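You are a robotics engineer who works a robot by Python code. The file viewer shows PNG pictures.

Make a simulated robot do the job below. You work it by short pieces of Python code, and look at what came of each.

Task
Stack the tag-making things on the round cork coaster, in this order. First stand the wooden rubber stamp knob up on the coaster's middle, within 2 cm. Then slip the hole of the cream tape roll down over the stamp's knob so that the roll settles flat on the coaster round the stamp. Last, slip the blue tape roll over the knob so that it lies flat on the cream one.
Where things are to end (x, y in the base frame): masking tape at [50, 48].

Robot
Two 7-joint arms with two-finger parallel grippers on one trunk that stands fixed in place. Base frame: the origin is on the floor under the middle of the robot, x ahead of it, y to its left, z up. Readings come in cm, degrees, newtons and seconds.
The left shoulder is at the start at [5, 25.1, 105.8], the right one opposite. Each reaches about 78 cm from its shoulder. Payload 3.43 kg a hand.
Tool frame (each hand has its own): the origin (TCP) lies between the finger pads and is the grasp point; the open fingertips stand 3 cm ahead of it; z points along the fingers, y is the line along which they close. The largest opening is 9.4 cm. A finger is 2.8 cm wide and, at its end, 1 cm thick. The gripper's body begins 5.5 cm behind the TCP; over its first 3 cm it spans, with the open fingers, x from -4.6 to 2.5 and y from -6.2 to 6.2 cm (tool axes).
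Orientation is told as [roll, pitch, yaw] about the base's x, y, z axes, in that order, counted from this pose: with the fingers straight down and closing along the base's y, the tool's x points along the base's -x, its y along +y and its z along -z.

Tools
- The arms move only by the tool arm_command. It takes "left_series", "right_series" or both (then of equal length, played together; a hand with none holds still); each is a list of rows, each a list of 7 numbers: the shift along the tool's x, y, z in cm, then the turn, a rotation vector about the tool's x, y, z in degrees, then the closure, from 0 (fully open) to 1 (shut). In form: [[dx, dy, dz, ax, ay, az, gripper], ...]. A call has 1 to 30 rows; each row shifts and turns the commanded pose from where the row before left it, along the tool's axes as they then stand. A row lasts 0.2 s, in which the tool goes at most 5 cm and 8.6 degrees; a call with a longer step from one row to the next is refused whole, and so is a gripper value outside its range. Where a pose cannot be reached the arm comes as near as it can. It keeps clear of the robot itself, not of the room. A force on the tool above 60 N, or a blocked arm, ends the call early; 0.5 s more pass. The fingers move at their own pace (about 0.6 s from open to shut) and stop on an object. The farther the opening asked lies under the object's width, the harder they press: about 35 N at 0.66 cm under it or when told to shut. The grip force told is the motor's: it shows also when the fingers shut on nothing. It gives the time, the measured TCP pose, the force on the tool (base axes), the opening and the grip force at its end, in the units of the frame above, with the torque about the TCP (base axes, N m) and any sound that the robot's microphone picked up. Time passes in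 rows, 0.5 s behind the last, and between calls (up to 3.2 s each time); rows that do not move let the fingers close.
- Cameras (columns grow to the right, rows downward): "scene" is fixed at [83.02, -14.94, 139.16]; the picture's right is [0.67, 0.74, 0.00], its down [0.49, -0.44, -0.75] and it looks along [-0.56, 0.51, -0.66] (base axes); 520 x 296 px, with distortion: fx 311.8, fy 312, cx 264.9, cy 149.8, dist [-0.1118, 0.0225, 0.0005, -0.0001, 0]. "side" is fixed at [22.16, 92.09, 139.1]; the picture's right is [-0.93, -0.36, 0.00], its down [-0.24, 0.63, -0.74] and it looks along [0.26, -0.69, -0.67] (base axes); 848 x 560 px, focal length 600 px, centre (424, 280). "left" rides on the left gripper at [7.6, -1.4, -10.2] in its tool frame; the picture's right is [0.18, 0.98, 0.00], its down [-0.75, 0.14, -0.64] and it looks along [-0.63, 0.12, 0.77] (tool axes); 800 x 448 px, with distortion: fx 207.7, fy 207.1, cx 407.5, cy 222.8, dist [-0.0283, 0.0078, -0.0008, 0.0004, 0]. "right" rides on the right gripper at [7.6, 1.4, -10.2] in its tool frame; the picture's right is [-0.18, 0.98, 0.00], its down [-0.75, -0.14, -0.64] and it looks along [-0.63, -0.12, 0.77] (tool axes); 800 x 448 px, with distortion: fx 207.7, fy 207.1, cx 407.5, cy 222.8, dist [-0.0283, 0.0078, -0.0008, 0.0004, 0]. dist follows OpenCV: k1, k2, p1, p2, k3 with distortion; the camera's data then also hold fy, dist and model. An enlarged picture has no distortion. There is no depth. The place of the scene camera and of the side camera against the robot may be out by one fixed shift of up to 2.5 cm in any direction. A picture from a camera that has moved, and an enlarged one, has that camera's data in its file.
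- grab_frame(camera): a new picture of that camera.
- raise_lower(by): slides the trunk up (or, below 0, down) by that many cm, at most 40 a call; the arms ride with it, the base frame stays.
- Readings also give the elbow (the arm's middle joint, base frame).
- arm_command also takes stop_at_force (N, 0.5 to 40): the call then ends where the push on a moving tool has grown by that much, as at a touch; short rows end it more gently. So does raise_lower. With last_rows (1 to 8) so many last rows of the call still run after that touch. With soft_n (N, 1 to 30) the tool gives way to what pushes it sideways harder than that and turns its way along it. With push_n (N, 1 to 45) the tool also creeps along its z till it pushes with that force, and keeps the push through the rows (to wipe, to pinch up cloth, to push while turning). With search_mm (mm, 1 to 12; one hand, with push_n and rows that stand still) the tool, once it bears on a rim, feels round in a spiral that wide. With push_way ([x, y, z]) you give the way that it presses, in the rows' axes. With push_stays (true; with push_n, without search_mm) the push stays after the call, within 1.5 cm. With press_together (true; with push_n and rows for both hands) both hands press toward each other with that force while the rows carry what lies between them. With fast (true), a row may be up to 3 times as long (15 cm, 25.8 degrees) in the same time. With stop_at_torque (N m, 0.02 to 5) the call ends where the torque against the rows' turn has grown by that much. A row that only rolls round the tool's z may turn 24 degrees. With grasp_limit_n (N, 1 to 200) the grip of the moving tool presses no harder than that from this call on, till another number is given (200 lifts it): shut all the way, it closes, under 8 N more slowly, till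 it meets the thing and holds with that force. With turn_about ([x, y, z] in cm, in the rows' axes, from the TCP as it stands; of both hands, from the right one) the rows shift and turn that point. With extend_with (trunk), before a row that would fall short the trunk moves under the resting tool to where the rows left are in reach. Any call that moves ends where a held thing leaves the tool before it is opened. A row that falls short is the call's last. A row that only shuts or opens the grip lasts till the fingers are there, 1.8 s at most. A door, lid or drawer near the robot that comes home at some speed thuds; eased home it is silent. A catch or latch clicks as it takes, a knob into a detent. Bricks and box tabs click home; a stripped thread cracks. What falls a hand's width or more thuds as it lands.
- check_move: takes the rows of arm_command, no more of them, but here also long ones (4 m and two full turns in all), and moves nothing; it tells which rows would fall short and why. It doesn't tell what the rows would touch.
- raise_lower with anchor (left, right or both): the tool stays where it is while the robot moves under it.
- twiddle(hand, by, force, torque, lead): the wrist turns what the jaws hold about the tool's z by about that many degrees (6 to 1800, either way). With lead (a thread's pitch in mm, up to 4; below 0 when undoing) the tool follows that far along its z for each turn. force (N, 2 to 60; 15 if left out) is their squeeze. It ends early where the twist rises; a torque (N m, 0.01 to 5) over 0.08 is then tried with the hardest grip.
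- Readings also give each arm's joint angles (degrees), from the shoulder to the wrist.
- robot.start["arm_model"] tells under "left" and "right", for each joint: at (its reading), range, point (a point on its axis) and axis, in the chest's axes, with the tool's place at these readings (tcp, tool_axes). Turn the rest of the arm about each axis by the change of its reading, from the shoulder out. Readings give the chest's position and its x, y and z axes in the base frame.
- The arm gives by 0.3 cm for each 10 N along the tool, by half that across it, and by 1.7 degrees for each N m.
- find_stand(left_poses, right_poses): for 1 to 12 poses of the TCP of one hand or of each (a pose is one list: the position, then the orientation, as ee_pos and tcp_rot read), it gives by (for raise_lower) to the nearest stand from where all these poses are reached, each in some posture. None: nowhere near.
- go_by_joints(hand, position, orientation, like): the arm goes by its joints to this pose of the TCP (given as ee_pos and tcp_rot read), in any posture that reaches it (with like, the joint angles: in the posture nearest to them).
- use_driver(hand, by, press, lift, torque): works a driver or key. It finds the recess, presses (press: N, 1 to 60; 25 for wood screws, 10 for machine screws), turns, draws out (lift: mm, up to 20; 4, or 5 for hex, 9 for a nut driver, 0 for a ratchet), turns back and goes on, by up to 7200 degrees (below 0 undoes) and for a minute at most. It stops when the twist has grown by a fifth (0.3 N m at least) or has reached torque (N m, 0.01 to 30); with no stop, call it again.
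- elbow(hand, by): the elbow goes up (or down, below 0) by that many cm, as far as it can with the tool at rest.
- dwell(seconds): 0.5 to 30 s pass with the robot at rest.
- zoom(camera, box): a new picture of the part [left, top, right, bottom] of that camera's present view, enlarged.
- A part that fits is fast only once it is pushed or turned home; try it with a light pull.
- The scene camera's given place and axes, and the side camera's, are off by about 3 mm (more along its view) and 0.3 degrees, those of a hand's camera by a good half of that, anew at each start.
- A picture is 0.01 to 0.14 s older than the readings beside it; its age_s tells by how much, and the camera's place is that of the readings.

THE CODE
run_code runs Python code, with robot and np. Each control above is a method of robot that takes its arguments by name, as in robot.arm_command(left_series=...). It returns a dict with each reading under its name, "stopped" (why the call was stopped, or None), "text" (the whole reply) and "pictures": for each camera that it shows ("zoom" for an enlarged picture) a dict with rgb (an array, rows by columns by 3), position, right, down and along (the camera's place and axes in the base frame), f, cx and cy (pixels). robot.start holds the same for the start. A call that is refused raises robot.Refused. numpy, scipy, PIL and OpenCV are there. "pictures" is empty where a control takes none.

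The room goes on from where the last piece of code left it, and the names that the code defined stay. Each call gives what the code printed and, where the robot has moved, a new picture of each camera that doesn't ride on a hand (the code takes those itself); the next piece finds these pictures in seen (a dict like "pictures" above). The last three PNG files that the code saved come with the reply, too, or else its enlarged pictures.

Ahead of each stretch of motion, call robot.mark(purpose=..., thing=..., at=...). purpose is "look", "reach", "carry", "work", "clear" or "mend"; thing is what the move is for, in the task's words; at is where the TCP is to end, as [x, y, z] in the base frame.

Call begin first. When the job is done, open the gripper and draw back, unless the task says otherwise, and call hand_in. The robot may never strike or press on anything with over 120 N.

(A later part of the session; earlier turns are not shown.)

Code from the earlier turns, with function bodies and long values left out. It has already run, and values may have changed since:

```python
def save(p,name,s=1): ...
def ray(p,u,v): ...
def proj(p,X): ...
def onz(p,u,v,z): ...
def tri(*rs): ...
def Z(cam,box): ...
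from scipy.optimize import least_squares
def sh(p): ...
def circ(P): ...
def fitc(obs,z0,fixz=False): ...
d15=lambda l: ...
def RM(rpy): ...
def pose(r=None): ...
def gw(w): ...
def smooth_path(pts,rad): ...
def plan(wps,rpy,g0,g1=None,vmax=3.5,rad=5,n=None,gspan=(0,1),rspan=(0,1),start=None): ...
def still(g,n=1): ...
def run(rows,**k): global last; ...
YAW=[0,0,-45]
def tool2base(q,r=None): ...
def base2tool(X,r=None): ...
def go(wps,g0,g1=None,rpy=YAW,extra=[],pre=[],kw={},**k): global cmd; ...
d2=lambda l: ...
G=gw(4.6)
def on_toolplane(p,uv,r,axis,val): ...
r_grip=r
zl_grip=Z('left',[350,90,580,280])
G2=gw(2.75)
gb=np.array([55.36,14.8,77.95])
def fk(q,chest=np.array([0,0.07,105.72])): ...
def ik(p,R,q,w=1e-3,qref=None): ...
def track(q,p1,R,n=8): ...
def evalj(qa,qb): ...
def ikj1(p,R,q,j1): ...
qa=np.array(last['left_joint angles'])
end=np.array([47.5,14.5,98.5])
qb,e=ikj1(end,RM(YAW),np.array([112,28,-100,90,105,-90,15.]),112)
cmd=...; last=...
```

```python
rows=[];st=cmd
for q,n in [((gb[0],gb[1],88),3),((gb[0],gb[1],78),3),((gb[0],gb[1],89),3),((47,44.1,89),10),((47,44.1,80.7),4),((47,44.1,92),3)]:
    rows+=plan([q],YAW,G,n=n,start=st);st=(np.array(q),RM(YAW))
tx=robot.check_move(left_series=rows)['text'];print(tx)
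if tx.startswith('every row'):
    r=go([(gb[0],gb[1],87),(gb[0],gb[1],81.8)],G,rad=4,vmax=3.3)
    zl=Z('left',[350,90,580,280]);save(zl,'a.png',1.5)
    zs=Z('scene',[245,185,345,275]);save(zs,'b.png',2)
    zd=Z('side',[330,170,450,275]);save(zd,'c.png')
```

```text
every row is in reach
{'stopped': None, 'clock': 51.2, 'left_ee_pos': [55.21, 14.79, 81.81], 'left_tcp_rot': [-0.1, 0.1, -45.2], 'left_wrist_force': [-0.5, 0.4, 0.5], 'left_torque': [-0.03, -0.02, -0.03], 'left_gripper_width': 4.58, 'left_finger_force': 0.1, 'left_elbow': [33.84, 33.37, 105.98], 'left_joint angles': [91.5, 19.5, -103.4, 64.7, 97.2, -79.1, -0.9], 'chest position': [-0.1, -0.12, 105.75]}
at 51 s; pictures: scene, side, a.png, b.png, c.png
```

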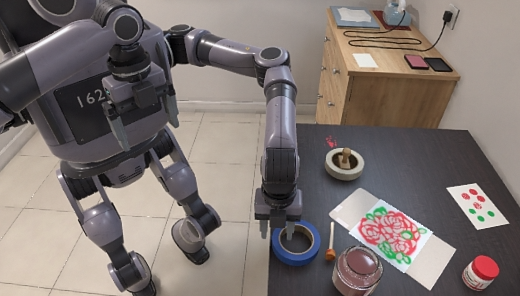

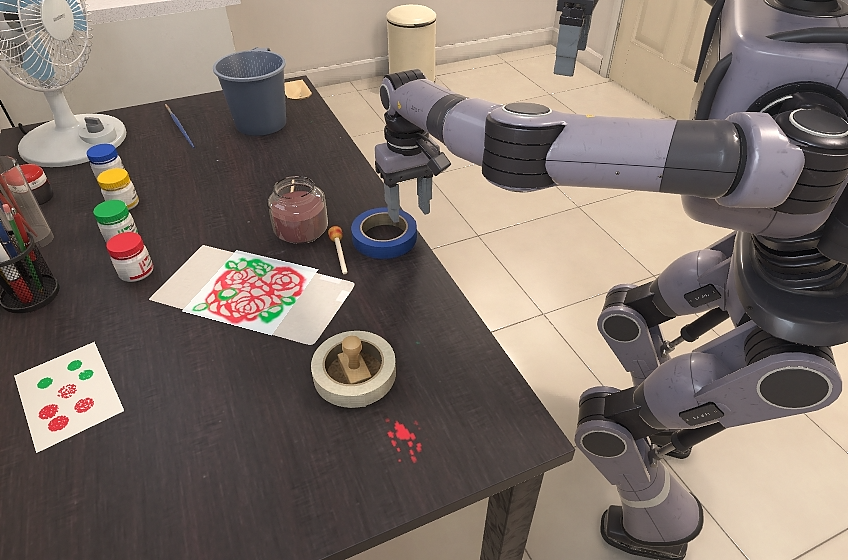

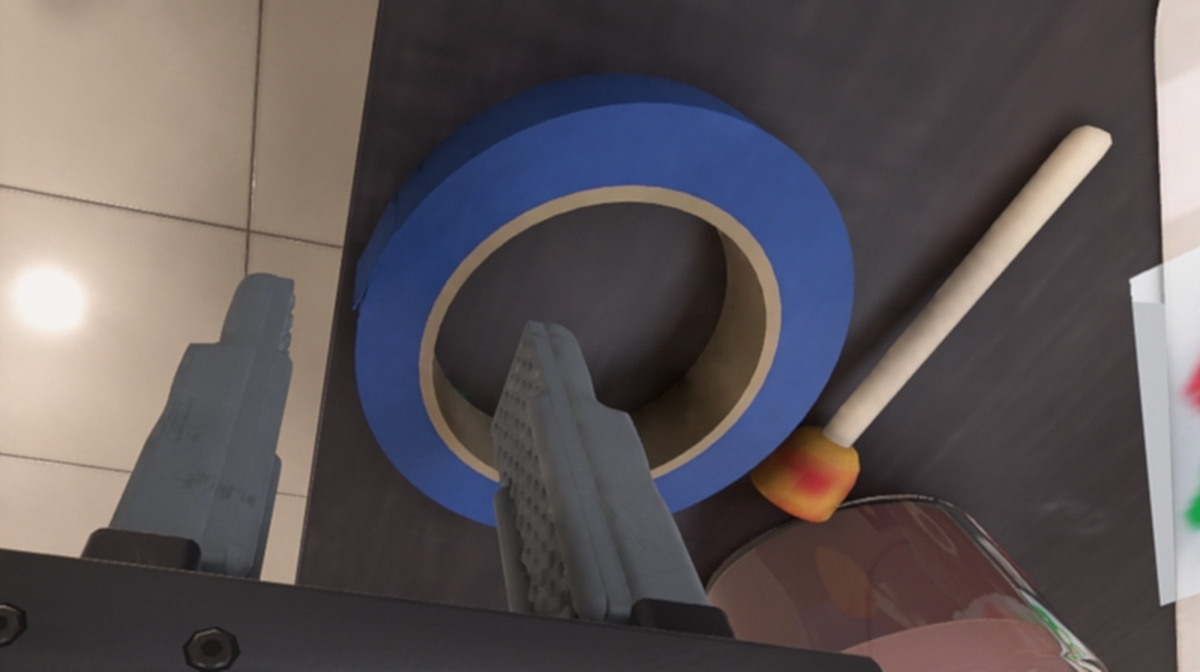

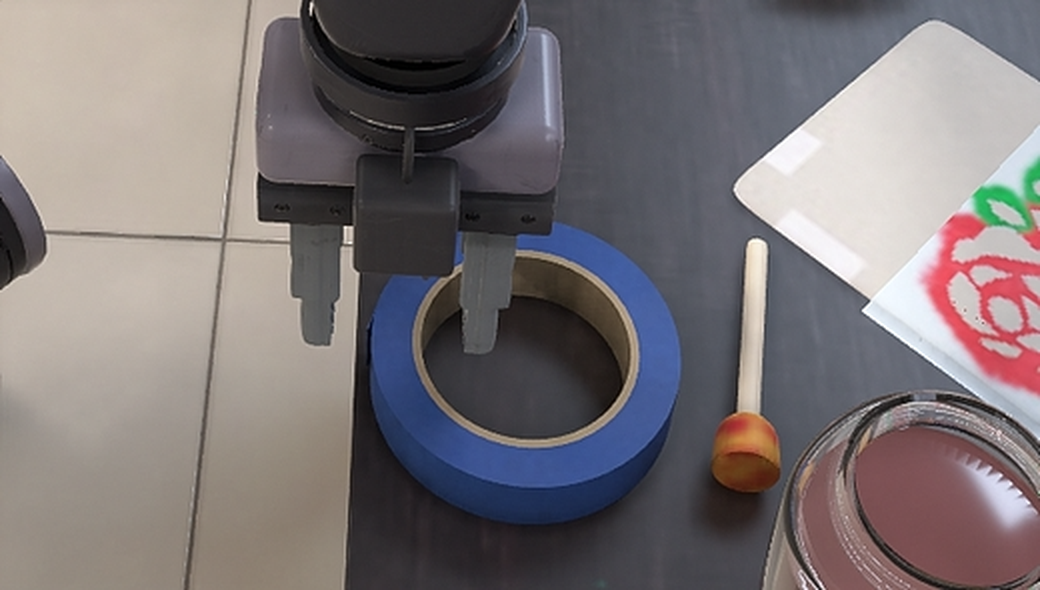

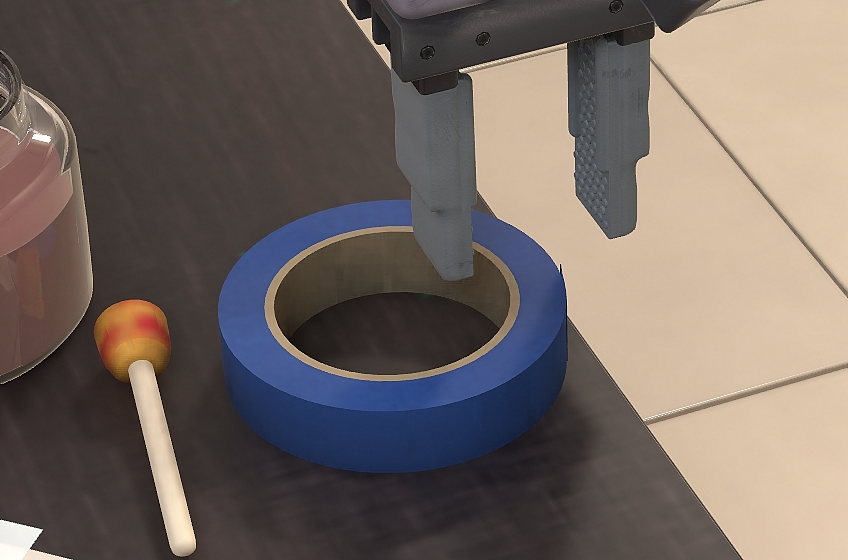

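```python
def fit_ring(p,inn,out,z0):
    def res(x):
        return [np.linalg.norm(onz(p,*uv,x[2])[:2]-x[:2])-rr for uvs,rr in ((inn,3.79),(out,5.6)) for uv in uvs]
    c,_,_=circ([onz(p,*uv,z0) for uv in inn]);s=least_squares(res,[c[0],c[1],z0]);return s.x,np.std(s.fun)
inn_c=d15([(515,333),(600,286),(690,273),(785,297),(850,390),(820,478),(740,550),(612,589)])
out_c=d15([(400,302),(560,187),(730,153),(918,226),(963,340),(900,495),(770,592),(665,631)])
cg,e=fit_ring(zl_grip,inn_c,out_c,77.5);print(cg,e,cg-zl_grip['position'],cg-r_grip['left_ee_pos'])
inn_b=d15([(434,355),(465,283),(540,224),(630,202),(715,227),(766,320),(735,400),(655,468),(470,450)])
out_b=d15([(356,350),(400,235),(510,138),(650,103),(780,142),(854,280),(810,410),(675,512),(490,525),(400,468)])
bg,e=fit_ring(zl,inn_b,out_b,77.5);print(bg,e,bg-zl['position'],bg-last['left_ee_pos'])
dlt=(bg-zl['position'])-(cg-zl_grip['position']);print('move',dlt,'->',cmd[0]+dlt)
```

```text
[42.09 63.57 77.65] 0.029229972698375718 [  9.8   -1.07 -10.73] [ 3.14  3.29 -0.24]
[58.76 17.96 77.59] 0.028638874088362316 [  9.95  -1.27 -14.57] [ 3.55  3.17 -4.22]
move [ 0.15 -0.2  -3.84] -> [55.51 14.6  77.96]
at 51 s; pictures: none, as the robot has not moved
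```

```python
gb=np.array([55.5,14.62,77.98])
robot.mark(purpose='reach',thing='blue tape roll',at=list(map(float,gb)))
r=go([gb],G,gw(3.9),n=9,kw=dict(stop_at_force=3))
if r['left_ee_pos'][2]<78.3:
    r=run(still(1.0,2))
zl=Z('left',[350,90,580,280]);save(zl,'a.png',1.5)
zs=Z('scene',[245,185,345,275]);save(zs,'b.png',2)
zd=Z('side',[330,170,450,275]);save(zd,'c.png')
```

```text
{'stopped': None, 'clock': 53.4, 'left_ee_pos': [55.45, 14.57, 78.05], 'left_tcp_rot': [0.0, 0.1, -45.1], 'left_wrist_force': [-0.4, 1.2, 0.9], 'left_torque': [-0.02, -0.03, 0.03], 'left_gripper_width': 3.99, 'left_finger_force': 0.0, 'left_elbow': [33.91, 31.91, 103.67], 'left_joint angles': [87.3, 17.7, -103.9, 61.3, 94.9, -75.9, -1.9], 'chest position': [-0.11, -0.12, 105.75]}
{'stopped': None, 'clock': 54.3, 'left_ee_pos': [55.44, 14.54, 78.06], 'left_tcp_rot': [0.0, 0.0, -45.1], 'left_wrist_force': [-0.3, -1.4, 2.1], 'left_torque': [-0.07, 0.0, 0.01], 'left_gripper_width': 1.87, 'left_finger_force': 34.8, 'left_elbow': [33.91, 31.91, 103.67], 'left_joint angles': [87.3, 17.7, -103.9, 61.3, 94.8, -75.9, -1.9], 'chest position': [-0.12, -0.13, 105.75]}
at 54 s; pictures: scene, side, a.png, b.png, c.png
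```

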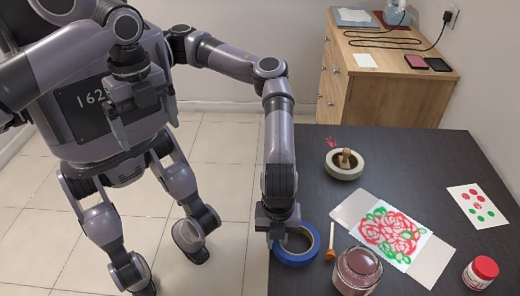

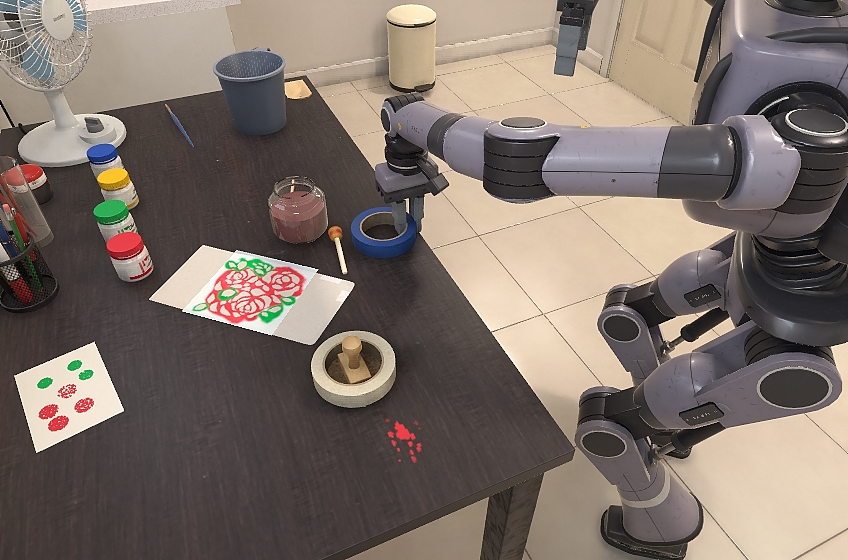

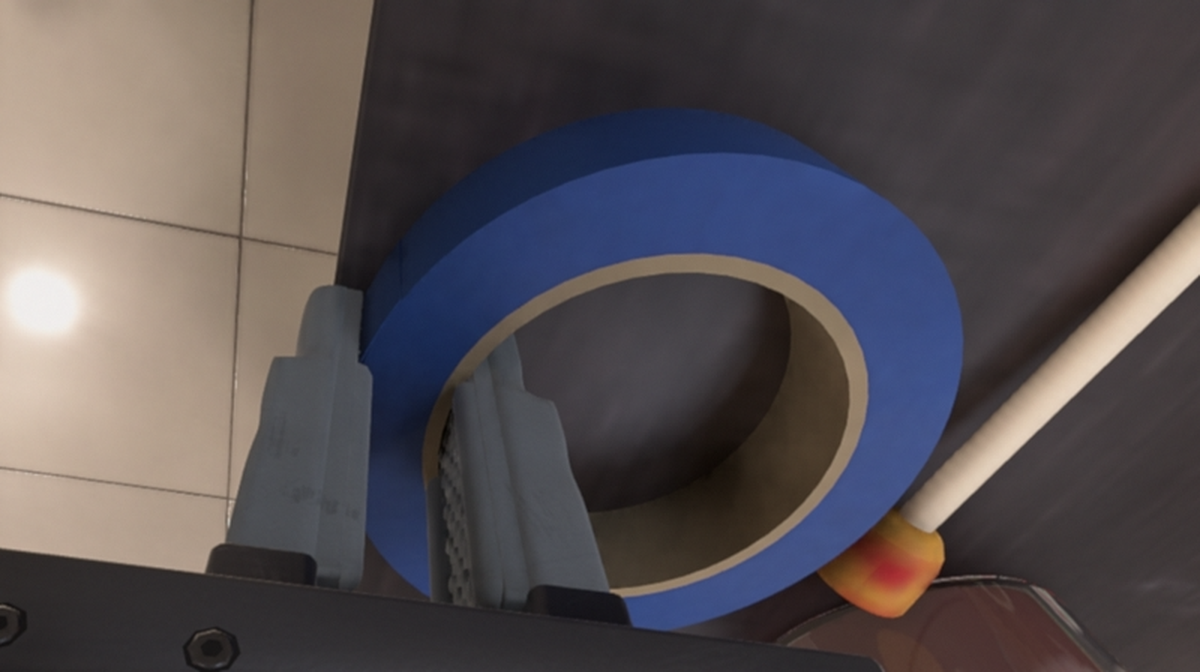

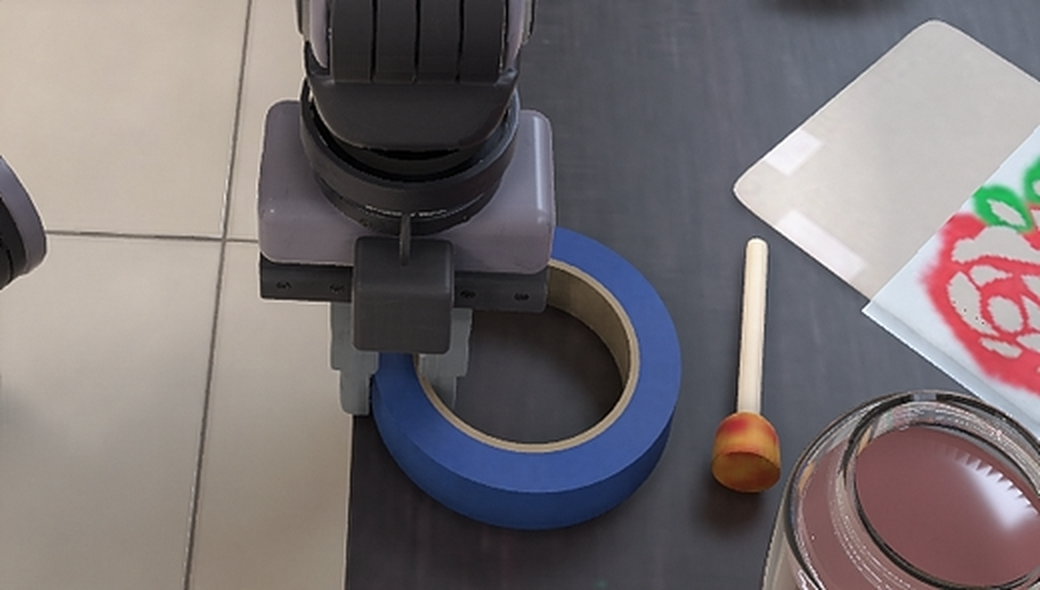

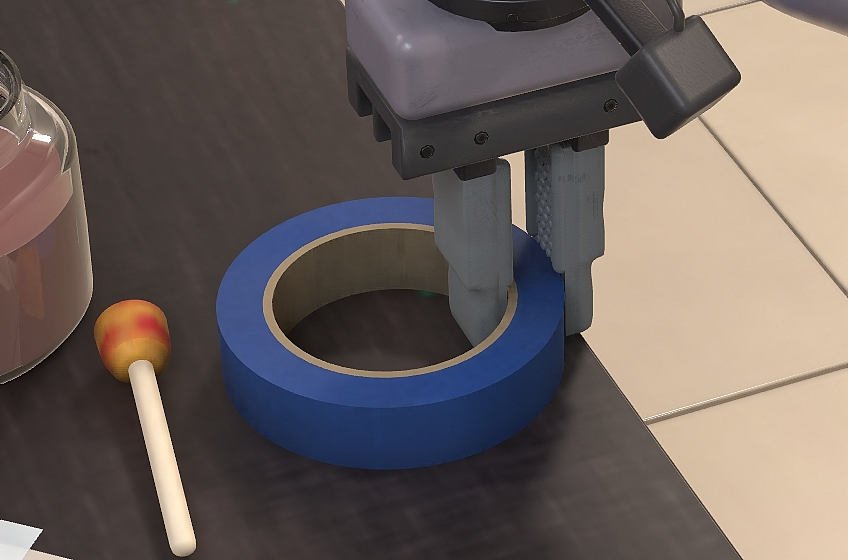

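```python
tb=np.array([47.0,44.1,0])
wps=[(gb[0],gb[1],83.5),(49.6,35,88.6),(tb[0],tb[1],88.6),(tb[0],tb[1],86.8)]
tx=robot.check_move(left_series=plan(wps,YAW,1.0,start=cmd,rad=4,n=24))['text'];print(tx)
if tx.startswith('every row'):
    robot.mark(purpose='carry',thing='blue tape roll',at=[47.0,44.1,81.0])
    r=go(wps,1.0,rad=4,n=24)
    zl=Z('left',[350,90,580,280]);save(zl,'a.png',1.5)
    zs=Z('scene',[310,115,385,185]);save(zs,'b.png',2)
    zd=Z('side',[285,285,425,415]);save(zd,'c.png')
```

```text
every row is in reach
{'stopped': None, 'clock': 59.6, 'left_ee_pos': [46.98, 44.07, 86.84], 'left_tcp_rot': [-0.1, 0.1, -45.1], 'left_wrist_force': [0.3, -0.3, -0.9], 'left_torque': [-0.06, 0.07, -0.02], 'left_gripper_width': 1.86, 'left_finger_force': 34.8, 'left_elbow': [18.94, 51.37, 107.85], 'left_joint angles': [100.2, 65.1, -104.1, 84.3, 94.8, -85.7, -26.7], 'chest position': [-0.09, -0.11, 105.82]}
at 60 s; pictures: scene, side, a.png, b.png, c.png
```

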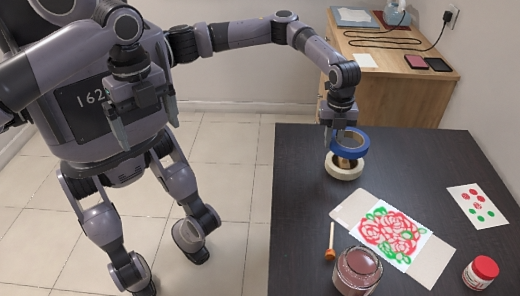

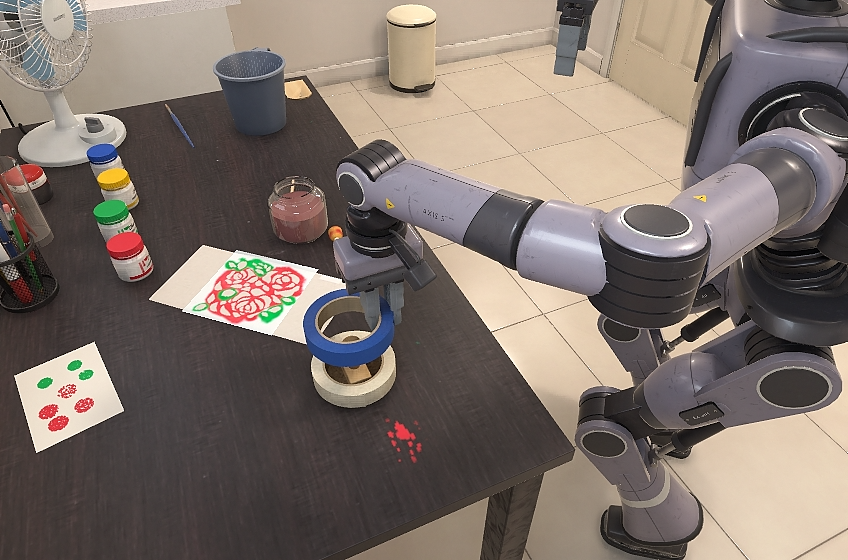

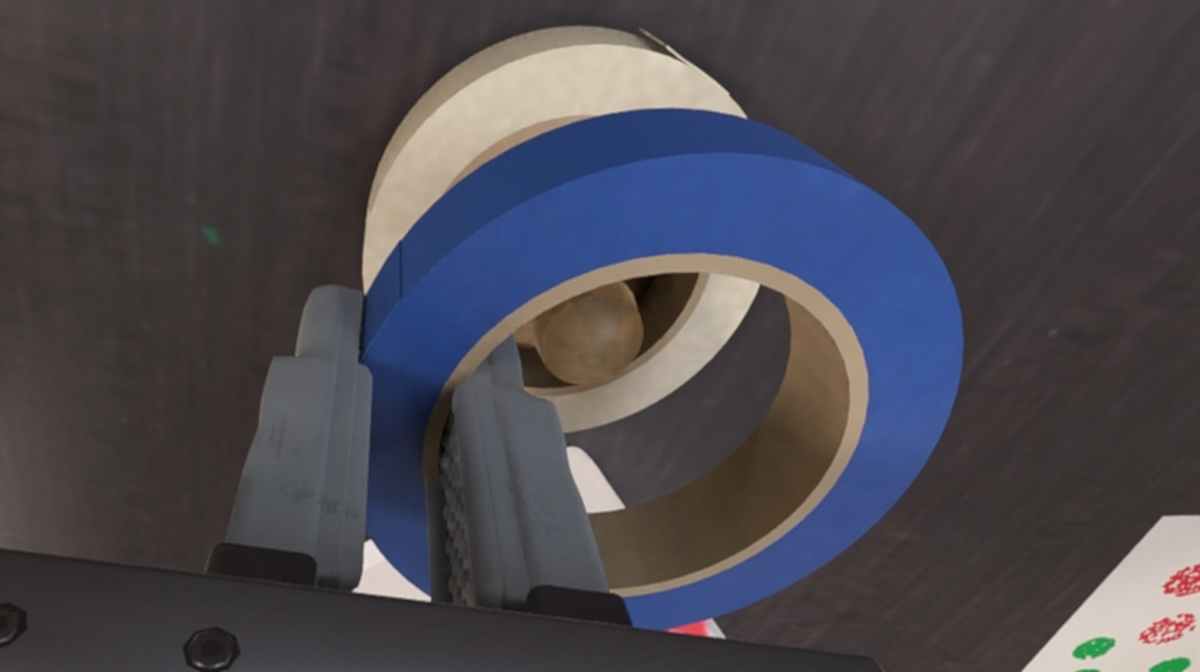

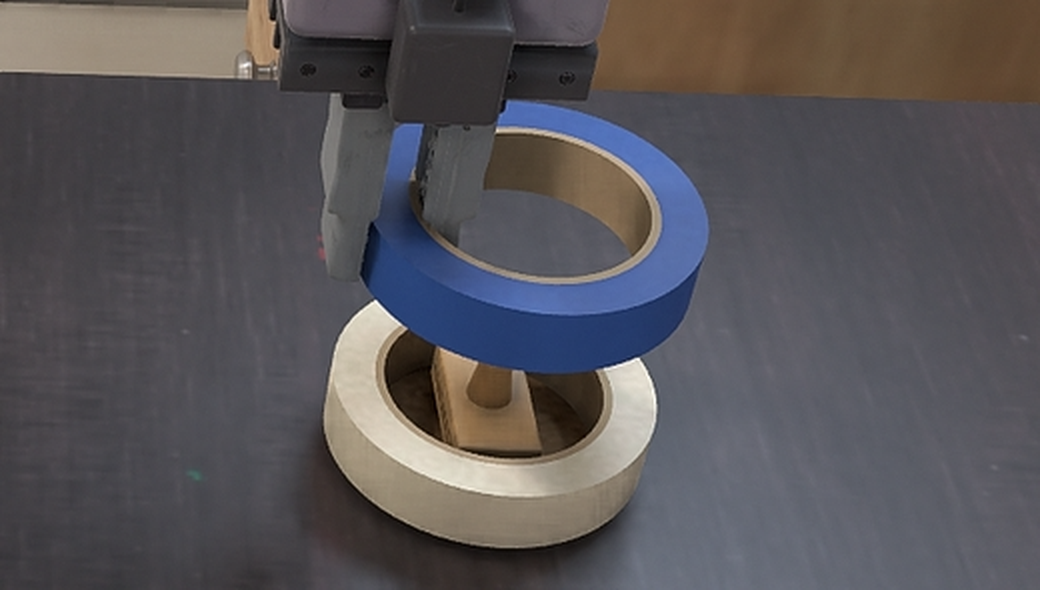

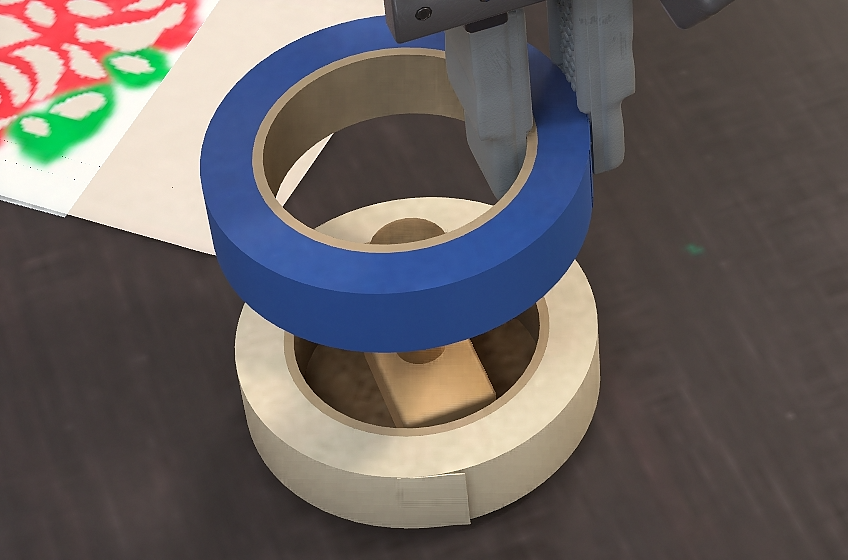

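```python
r=go([(tb[0],tb[1],80.55)],1.0,n=18,kw=dict(stop_at_force=3))
zl=Z('left',[350,90,580,280]);save(zl,'a.png',1.5)
zs=Z('scene',[310,125,380,190]);save(zs,'b.png',2)
zd=Z('side',[295,310,415,420]);save(zd,'c.png')
```

```text
{'stopped': "stopped in row 16 (left hand): the force on the tool changed by as much as was asked; the commanded pose now lies on the row's line, as far along as the tool got", 'clock': 63.4, 'left_ee_pos': [46.98, 44.11, 81.06], 'left_tcp_rot': [0.0, 0.0, -45.1], 'left_wrist_force': [-0.1, 0.1, 0.1], 'left_torque': [0.02, -0.02, 0.01], 'left_gripper_width': 1.86, 'left_finger_force': 34.8, 'left_elbow': [19.69, 50.83, 106.38], 'left_joint angles': [94.9, 64.1, -107.7, 83.2, 93.8, -77.1, -26.8], 'chest position': [-0.1, -0.12, 105.79]}
at 63 s; pictures: scene, side, a.png, b.png, c.png
```

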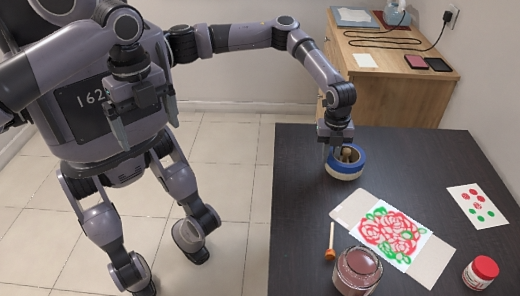

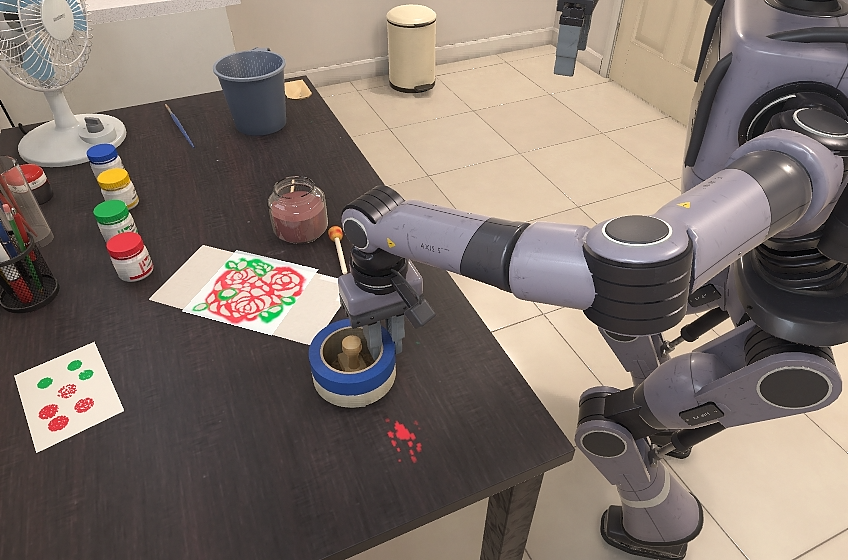

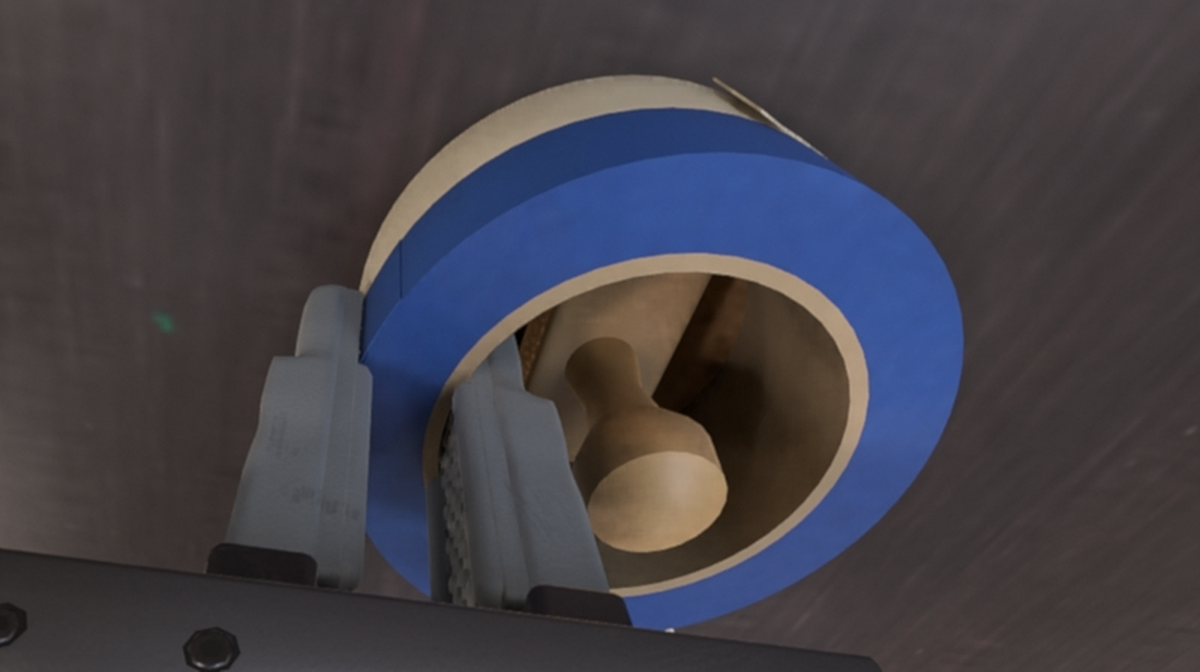

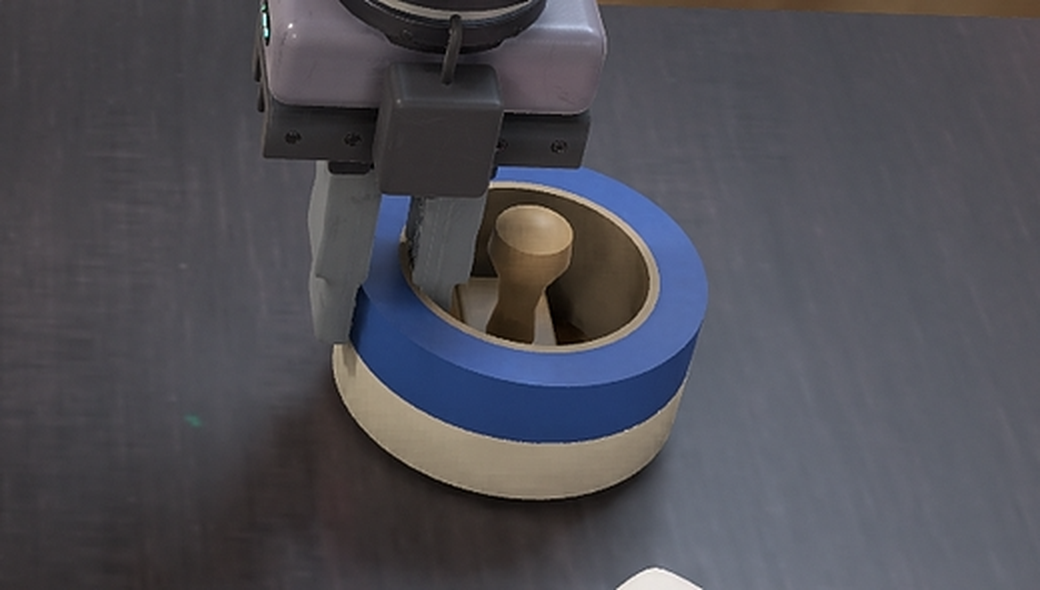

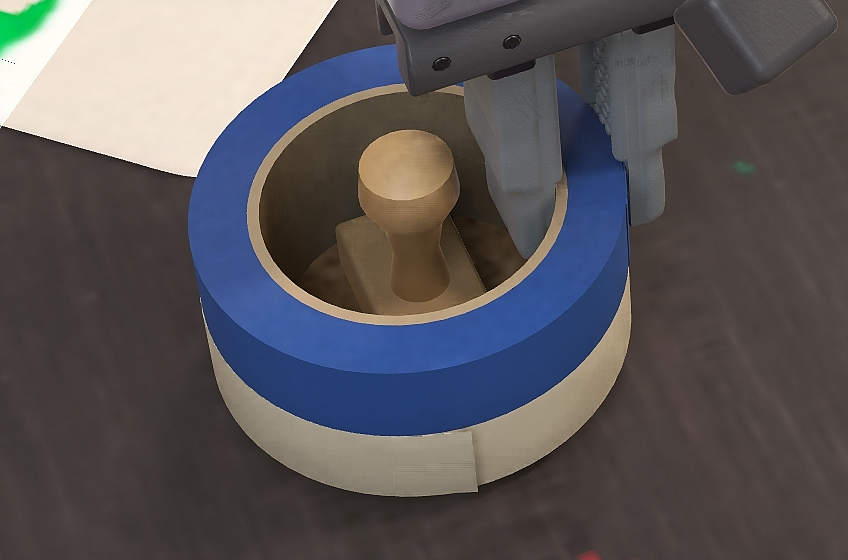

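```python
cmd=(np.array([47.0,44.1,81.05]),RM(YAW))
wps=[(47.0,44.1,91),(43,39,96)]
tx=robot.check_move(left_series=plan(wps,YAW,G2,0,start=cmd,rad=3,vmax=2.8,gspan=(.45,.9)))['text'];print(tx)
robot.mark(purpose='clear',thing='blue tape roll',at=[43,39,96])
r=run(still(G2,2))
if tx.startswith('every row') and 2.45<r['left_gripper_width']<3.2:
    r=go(wps,G2,0,rad=3,vmax=2.8,gspan=(.45,.9))
zl=Z('left',[350,130,520,280]);save(zl,'a.png',1.5)
zs=Z('scene',[310,125,380,190]);save(zs,'b.png',2)
zd=Z('side',[295,310,415,420]);save(zd,'c.png')
```

```text
every row is in reach
{'stopped': None, 'clock': 64.3, 'left_ee_pos': [46.97, 44.11, 81.06], 'left_tcp_rot': [0.0, 0.0, -45.2], 'left_wrist_force': [0.1, -0.8, -0.7], 'left_torque': [-0.01, 0.0, -0.02], 'left_gripper_width': 2.76, 'left_finger_force': 0.1, 'left_elbow': [19.69, 50.83, 106.38], 'left_joint angles': [94.9, 64.1, -107.7, 83.2, 93.8, -77.1, -26.8], 'chest position': [-0.1, -0.12, 105.79]}
{'stopped': None, 'clock': 66.7, 'left_ee_pos': [42.96, 39.02, 96.01], 'left_tcp_rot': [0.1, -0.1, -45.2], 'left_wrist_force': [0.1, 1.2, -0.9], 'left_torque': [0.03, 0.0, 0.01], 'left_gripper_width': 9.36, 'left_finger_force': 0.1, 'left_elbow': [17.5, 51.91, 110.65], 'left_joint angles': [111.5, 67.3, -100.0, 97.9, 99.5, -98.5, -14.5], 'chest position': [-0.1, -0.12, 105.83]}
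at 67 s; pictures: scene, side, a.png, b.png, c.png
```

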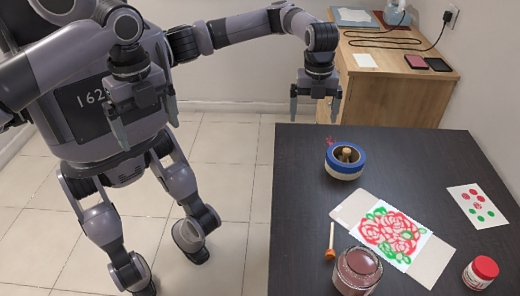

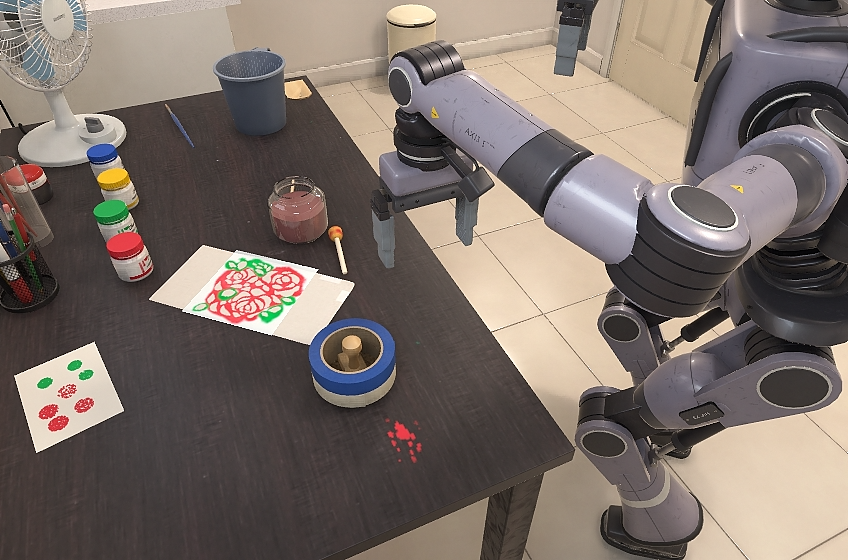

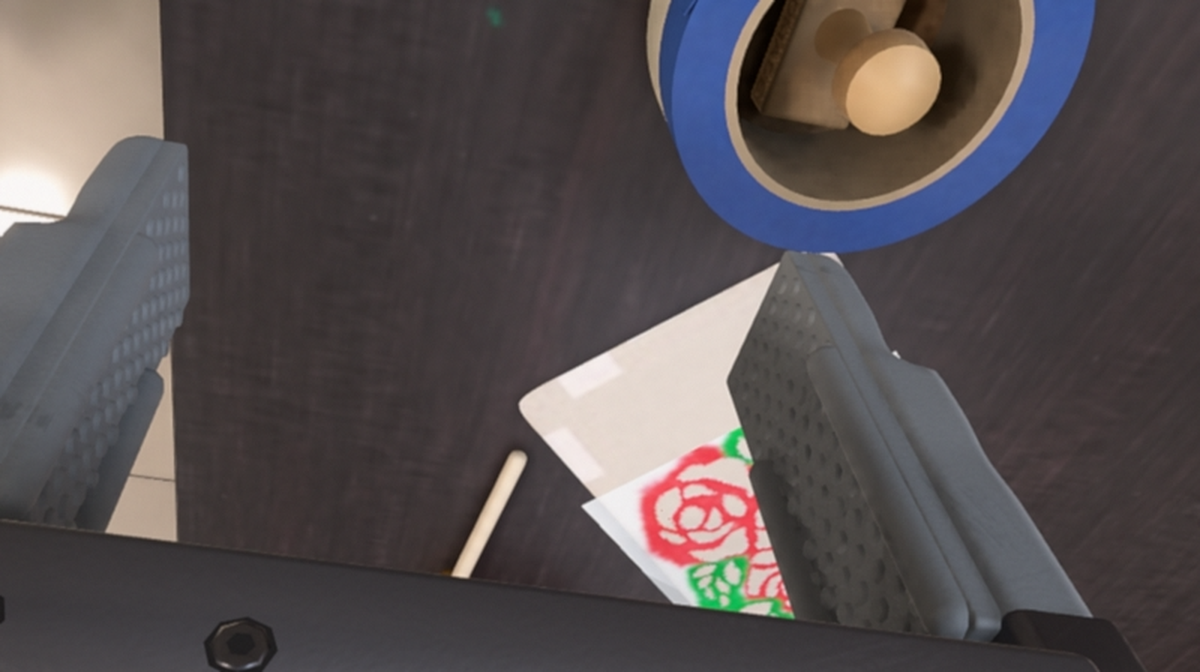

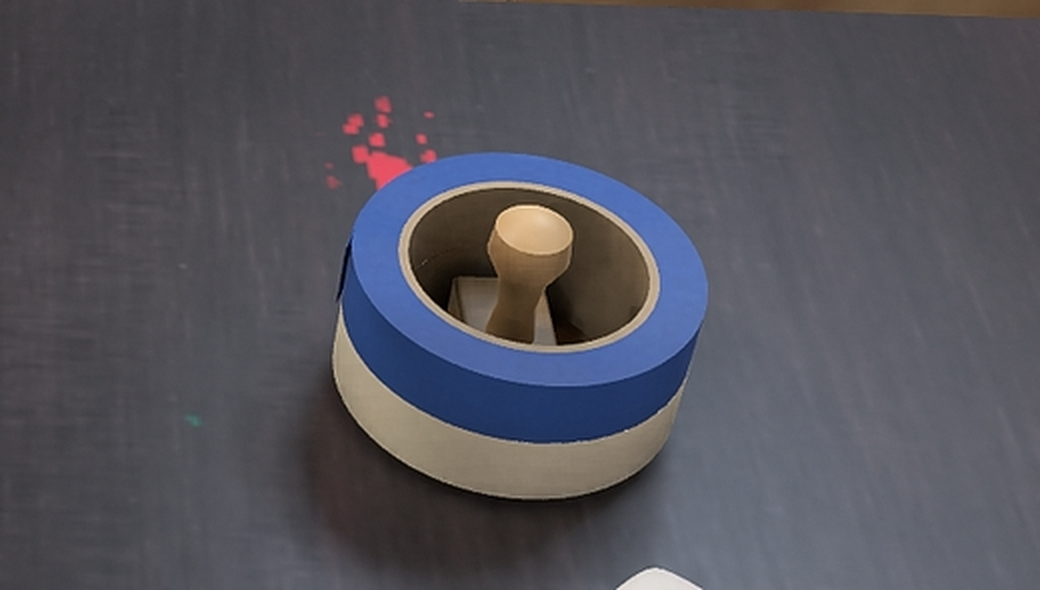

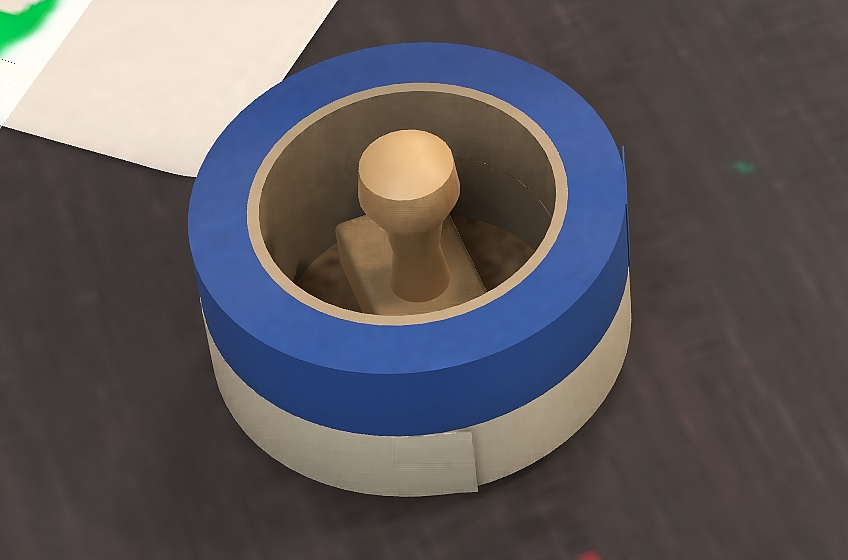

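```python
print('blue',fitc([(sh(zd),[(188,220),(420,42),(627,195),(390,374)]),(sh(zs),d2([(352,245),(495,153),(708,290),(560,386)]))],80.2))
print('knob',fitc([(sh(zd),[(359,167),(407,130),(454,163),(405,200)]),(sh(zs),d2([(495,229),(532,206),(573,233),(536,254)]))],81.7))
```

```text
blue (array([50.19, 47.59, 80.3 ,  5.59]), np.float64(0.08629301447104834))
knob (array([50.09, 47.62, 81.69,  1.2 ]), np.float64(0.07988225959530643))
at 67 s; pictures: none, as the robot has not moved
```

Request:
hand_in()

```text
Handed in.
```

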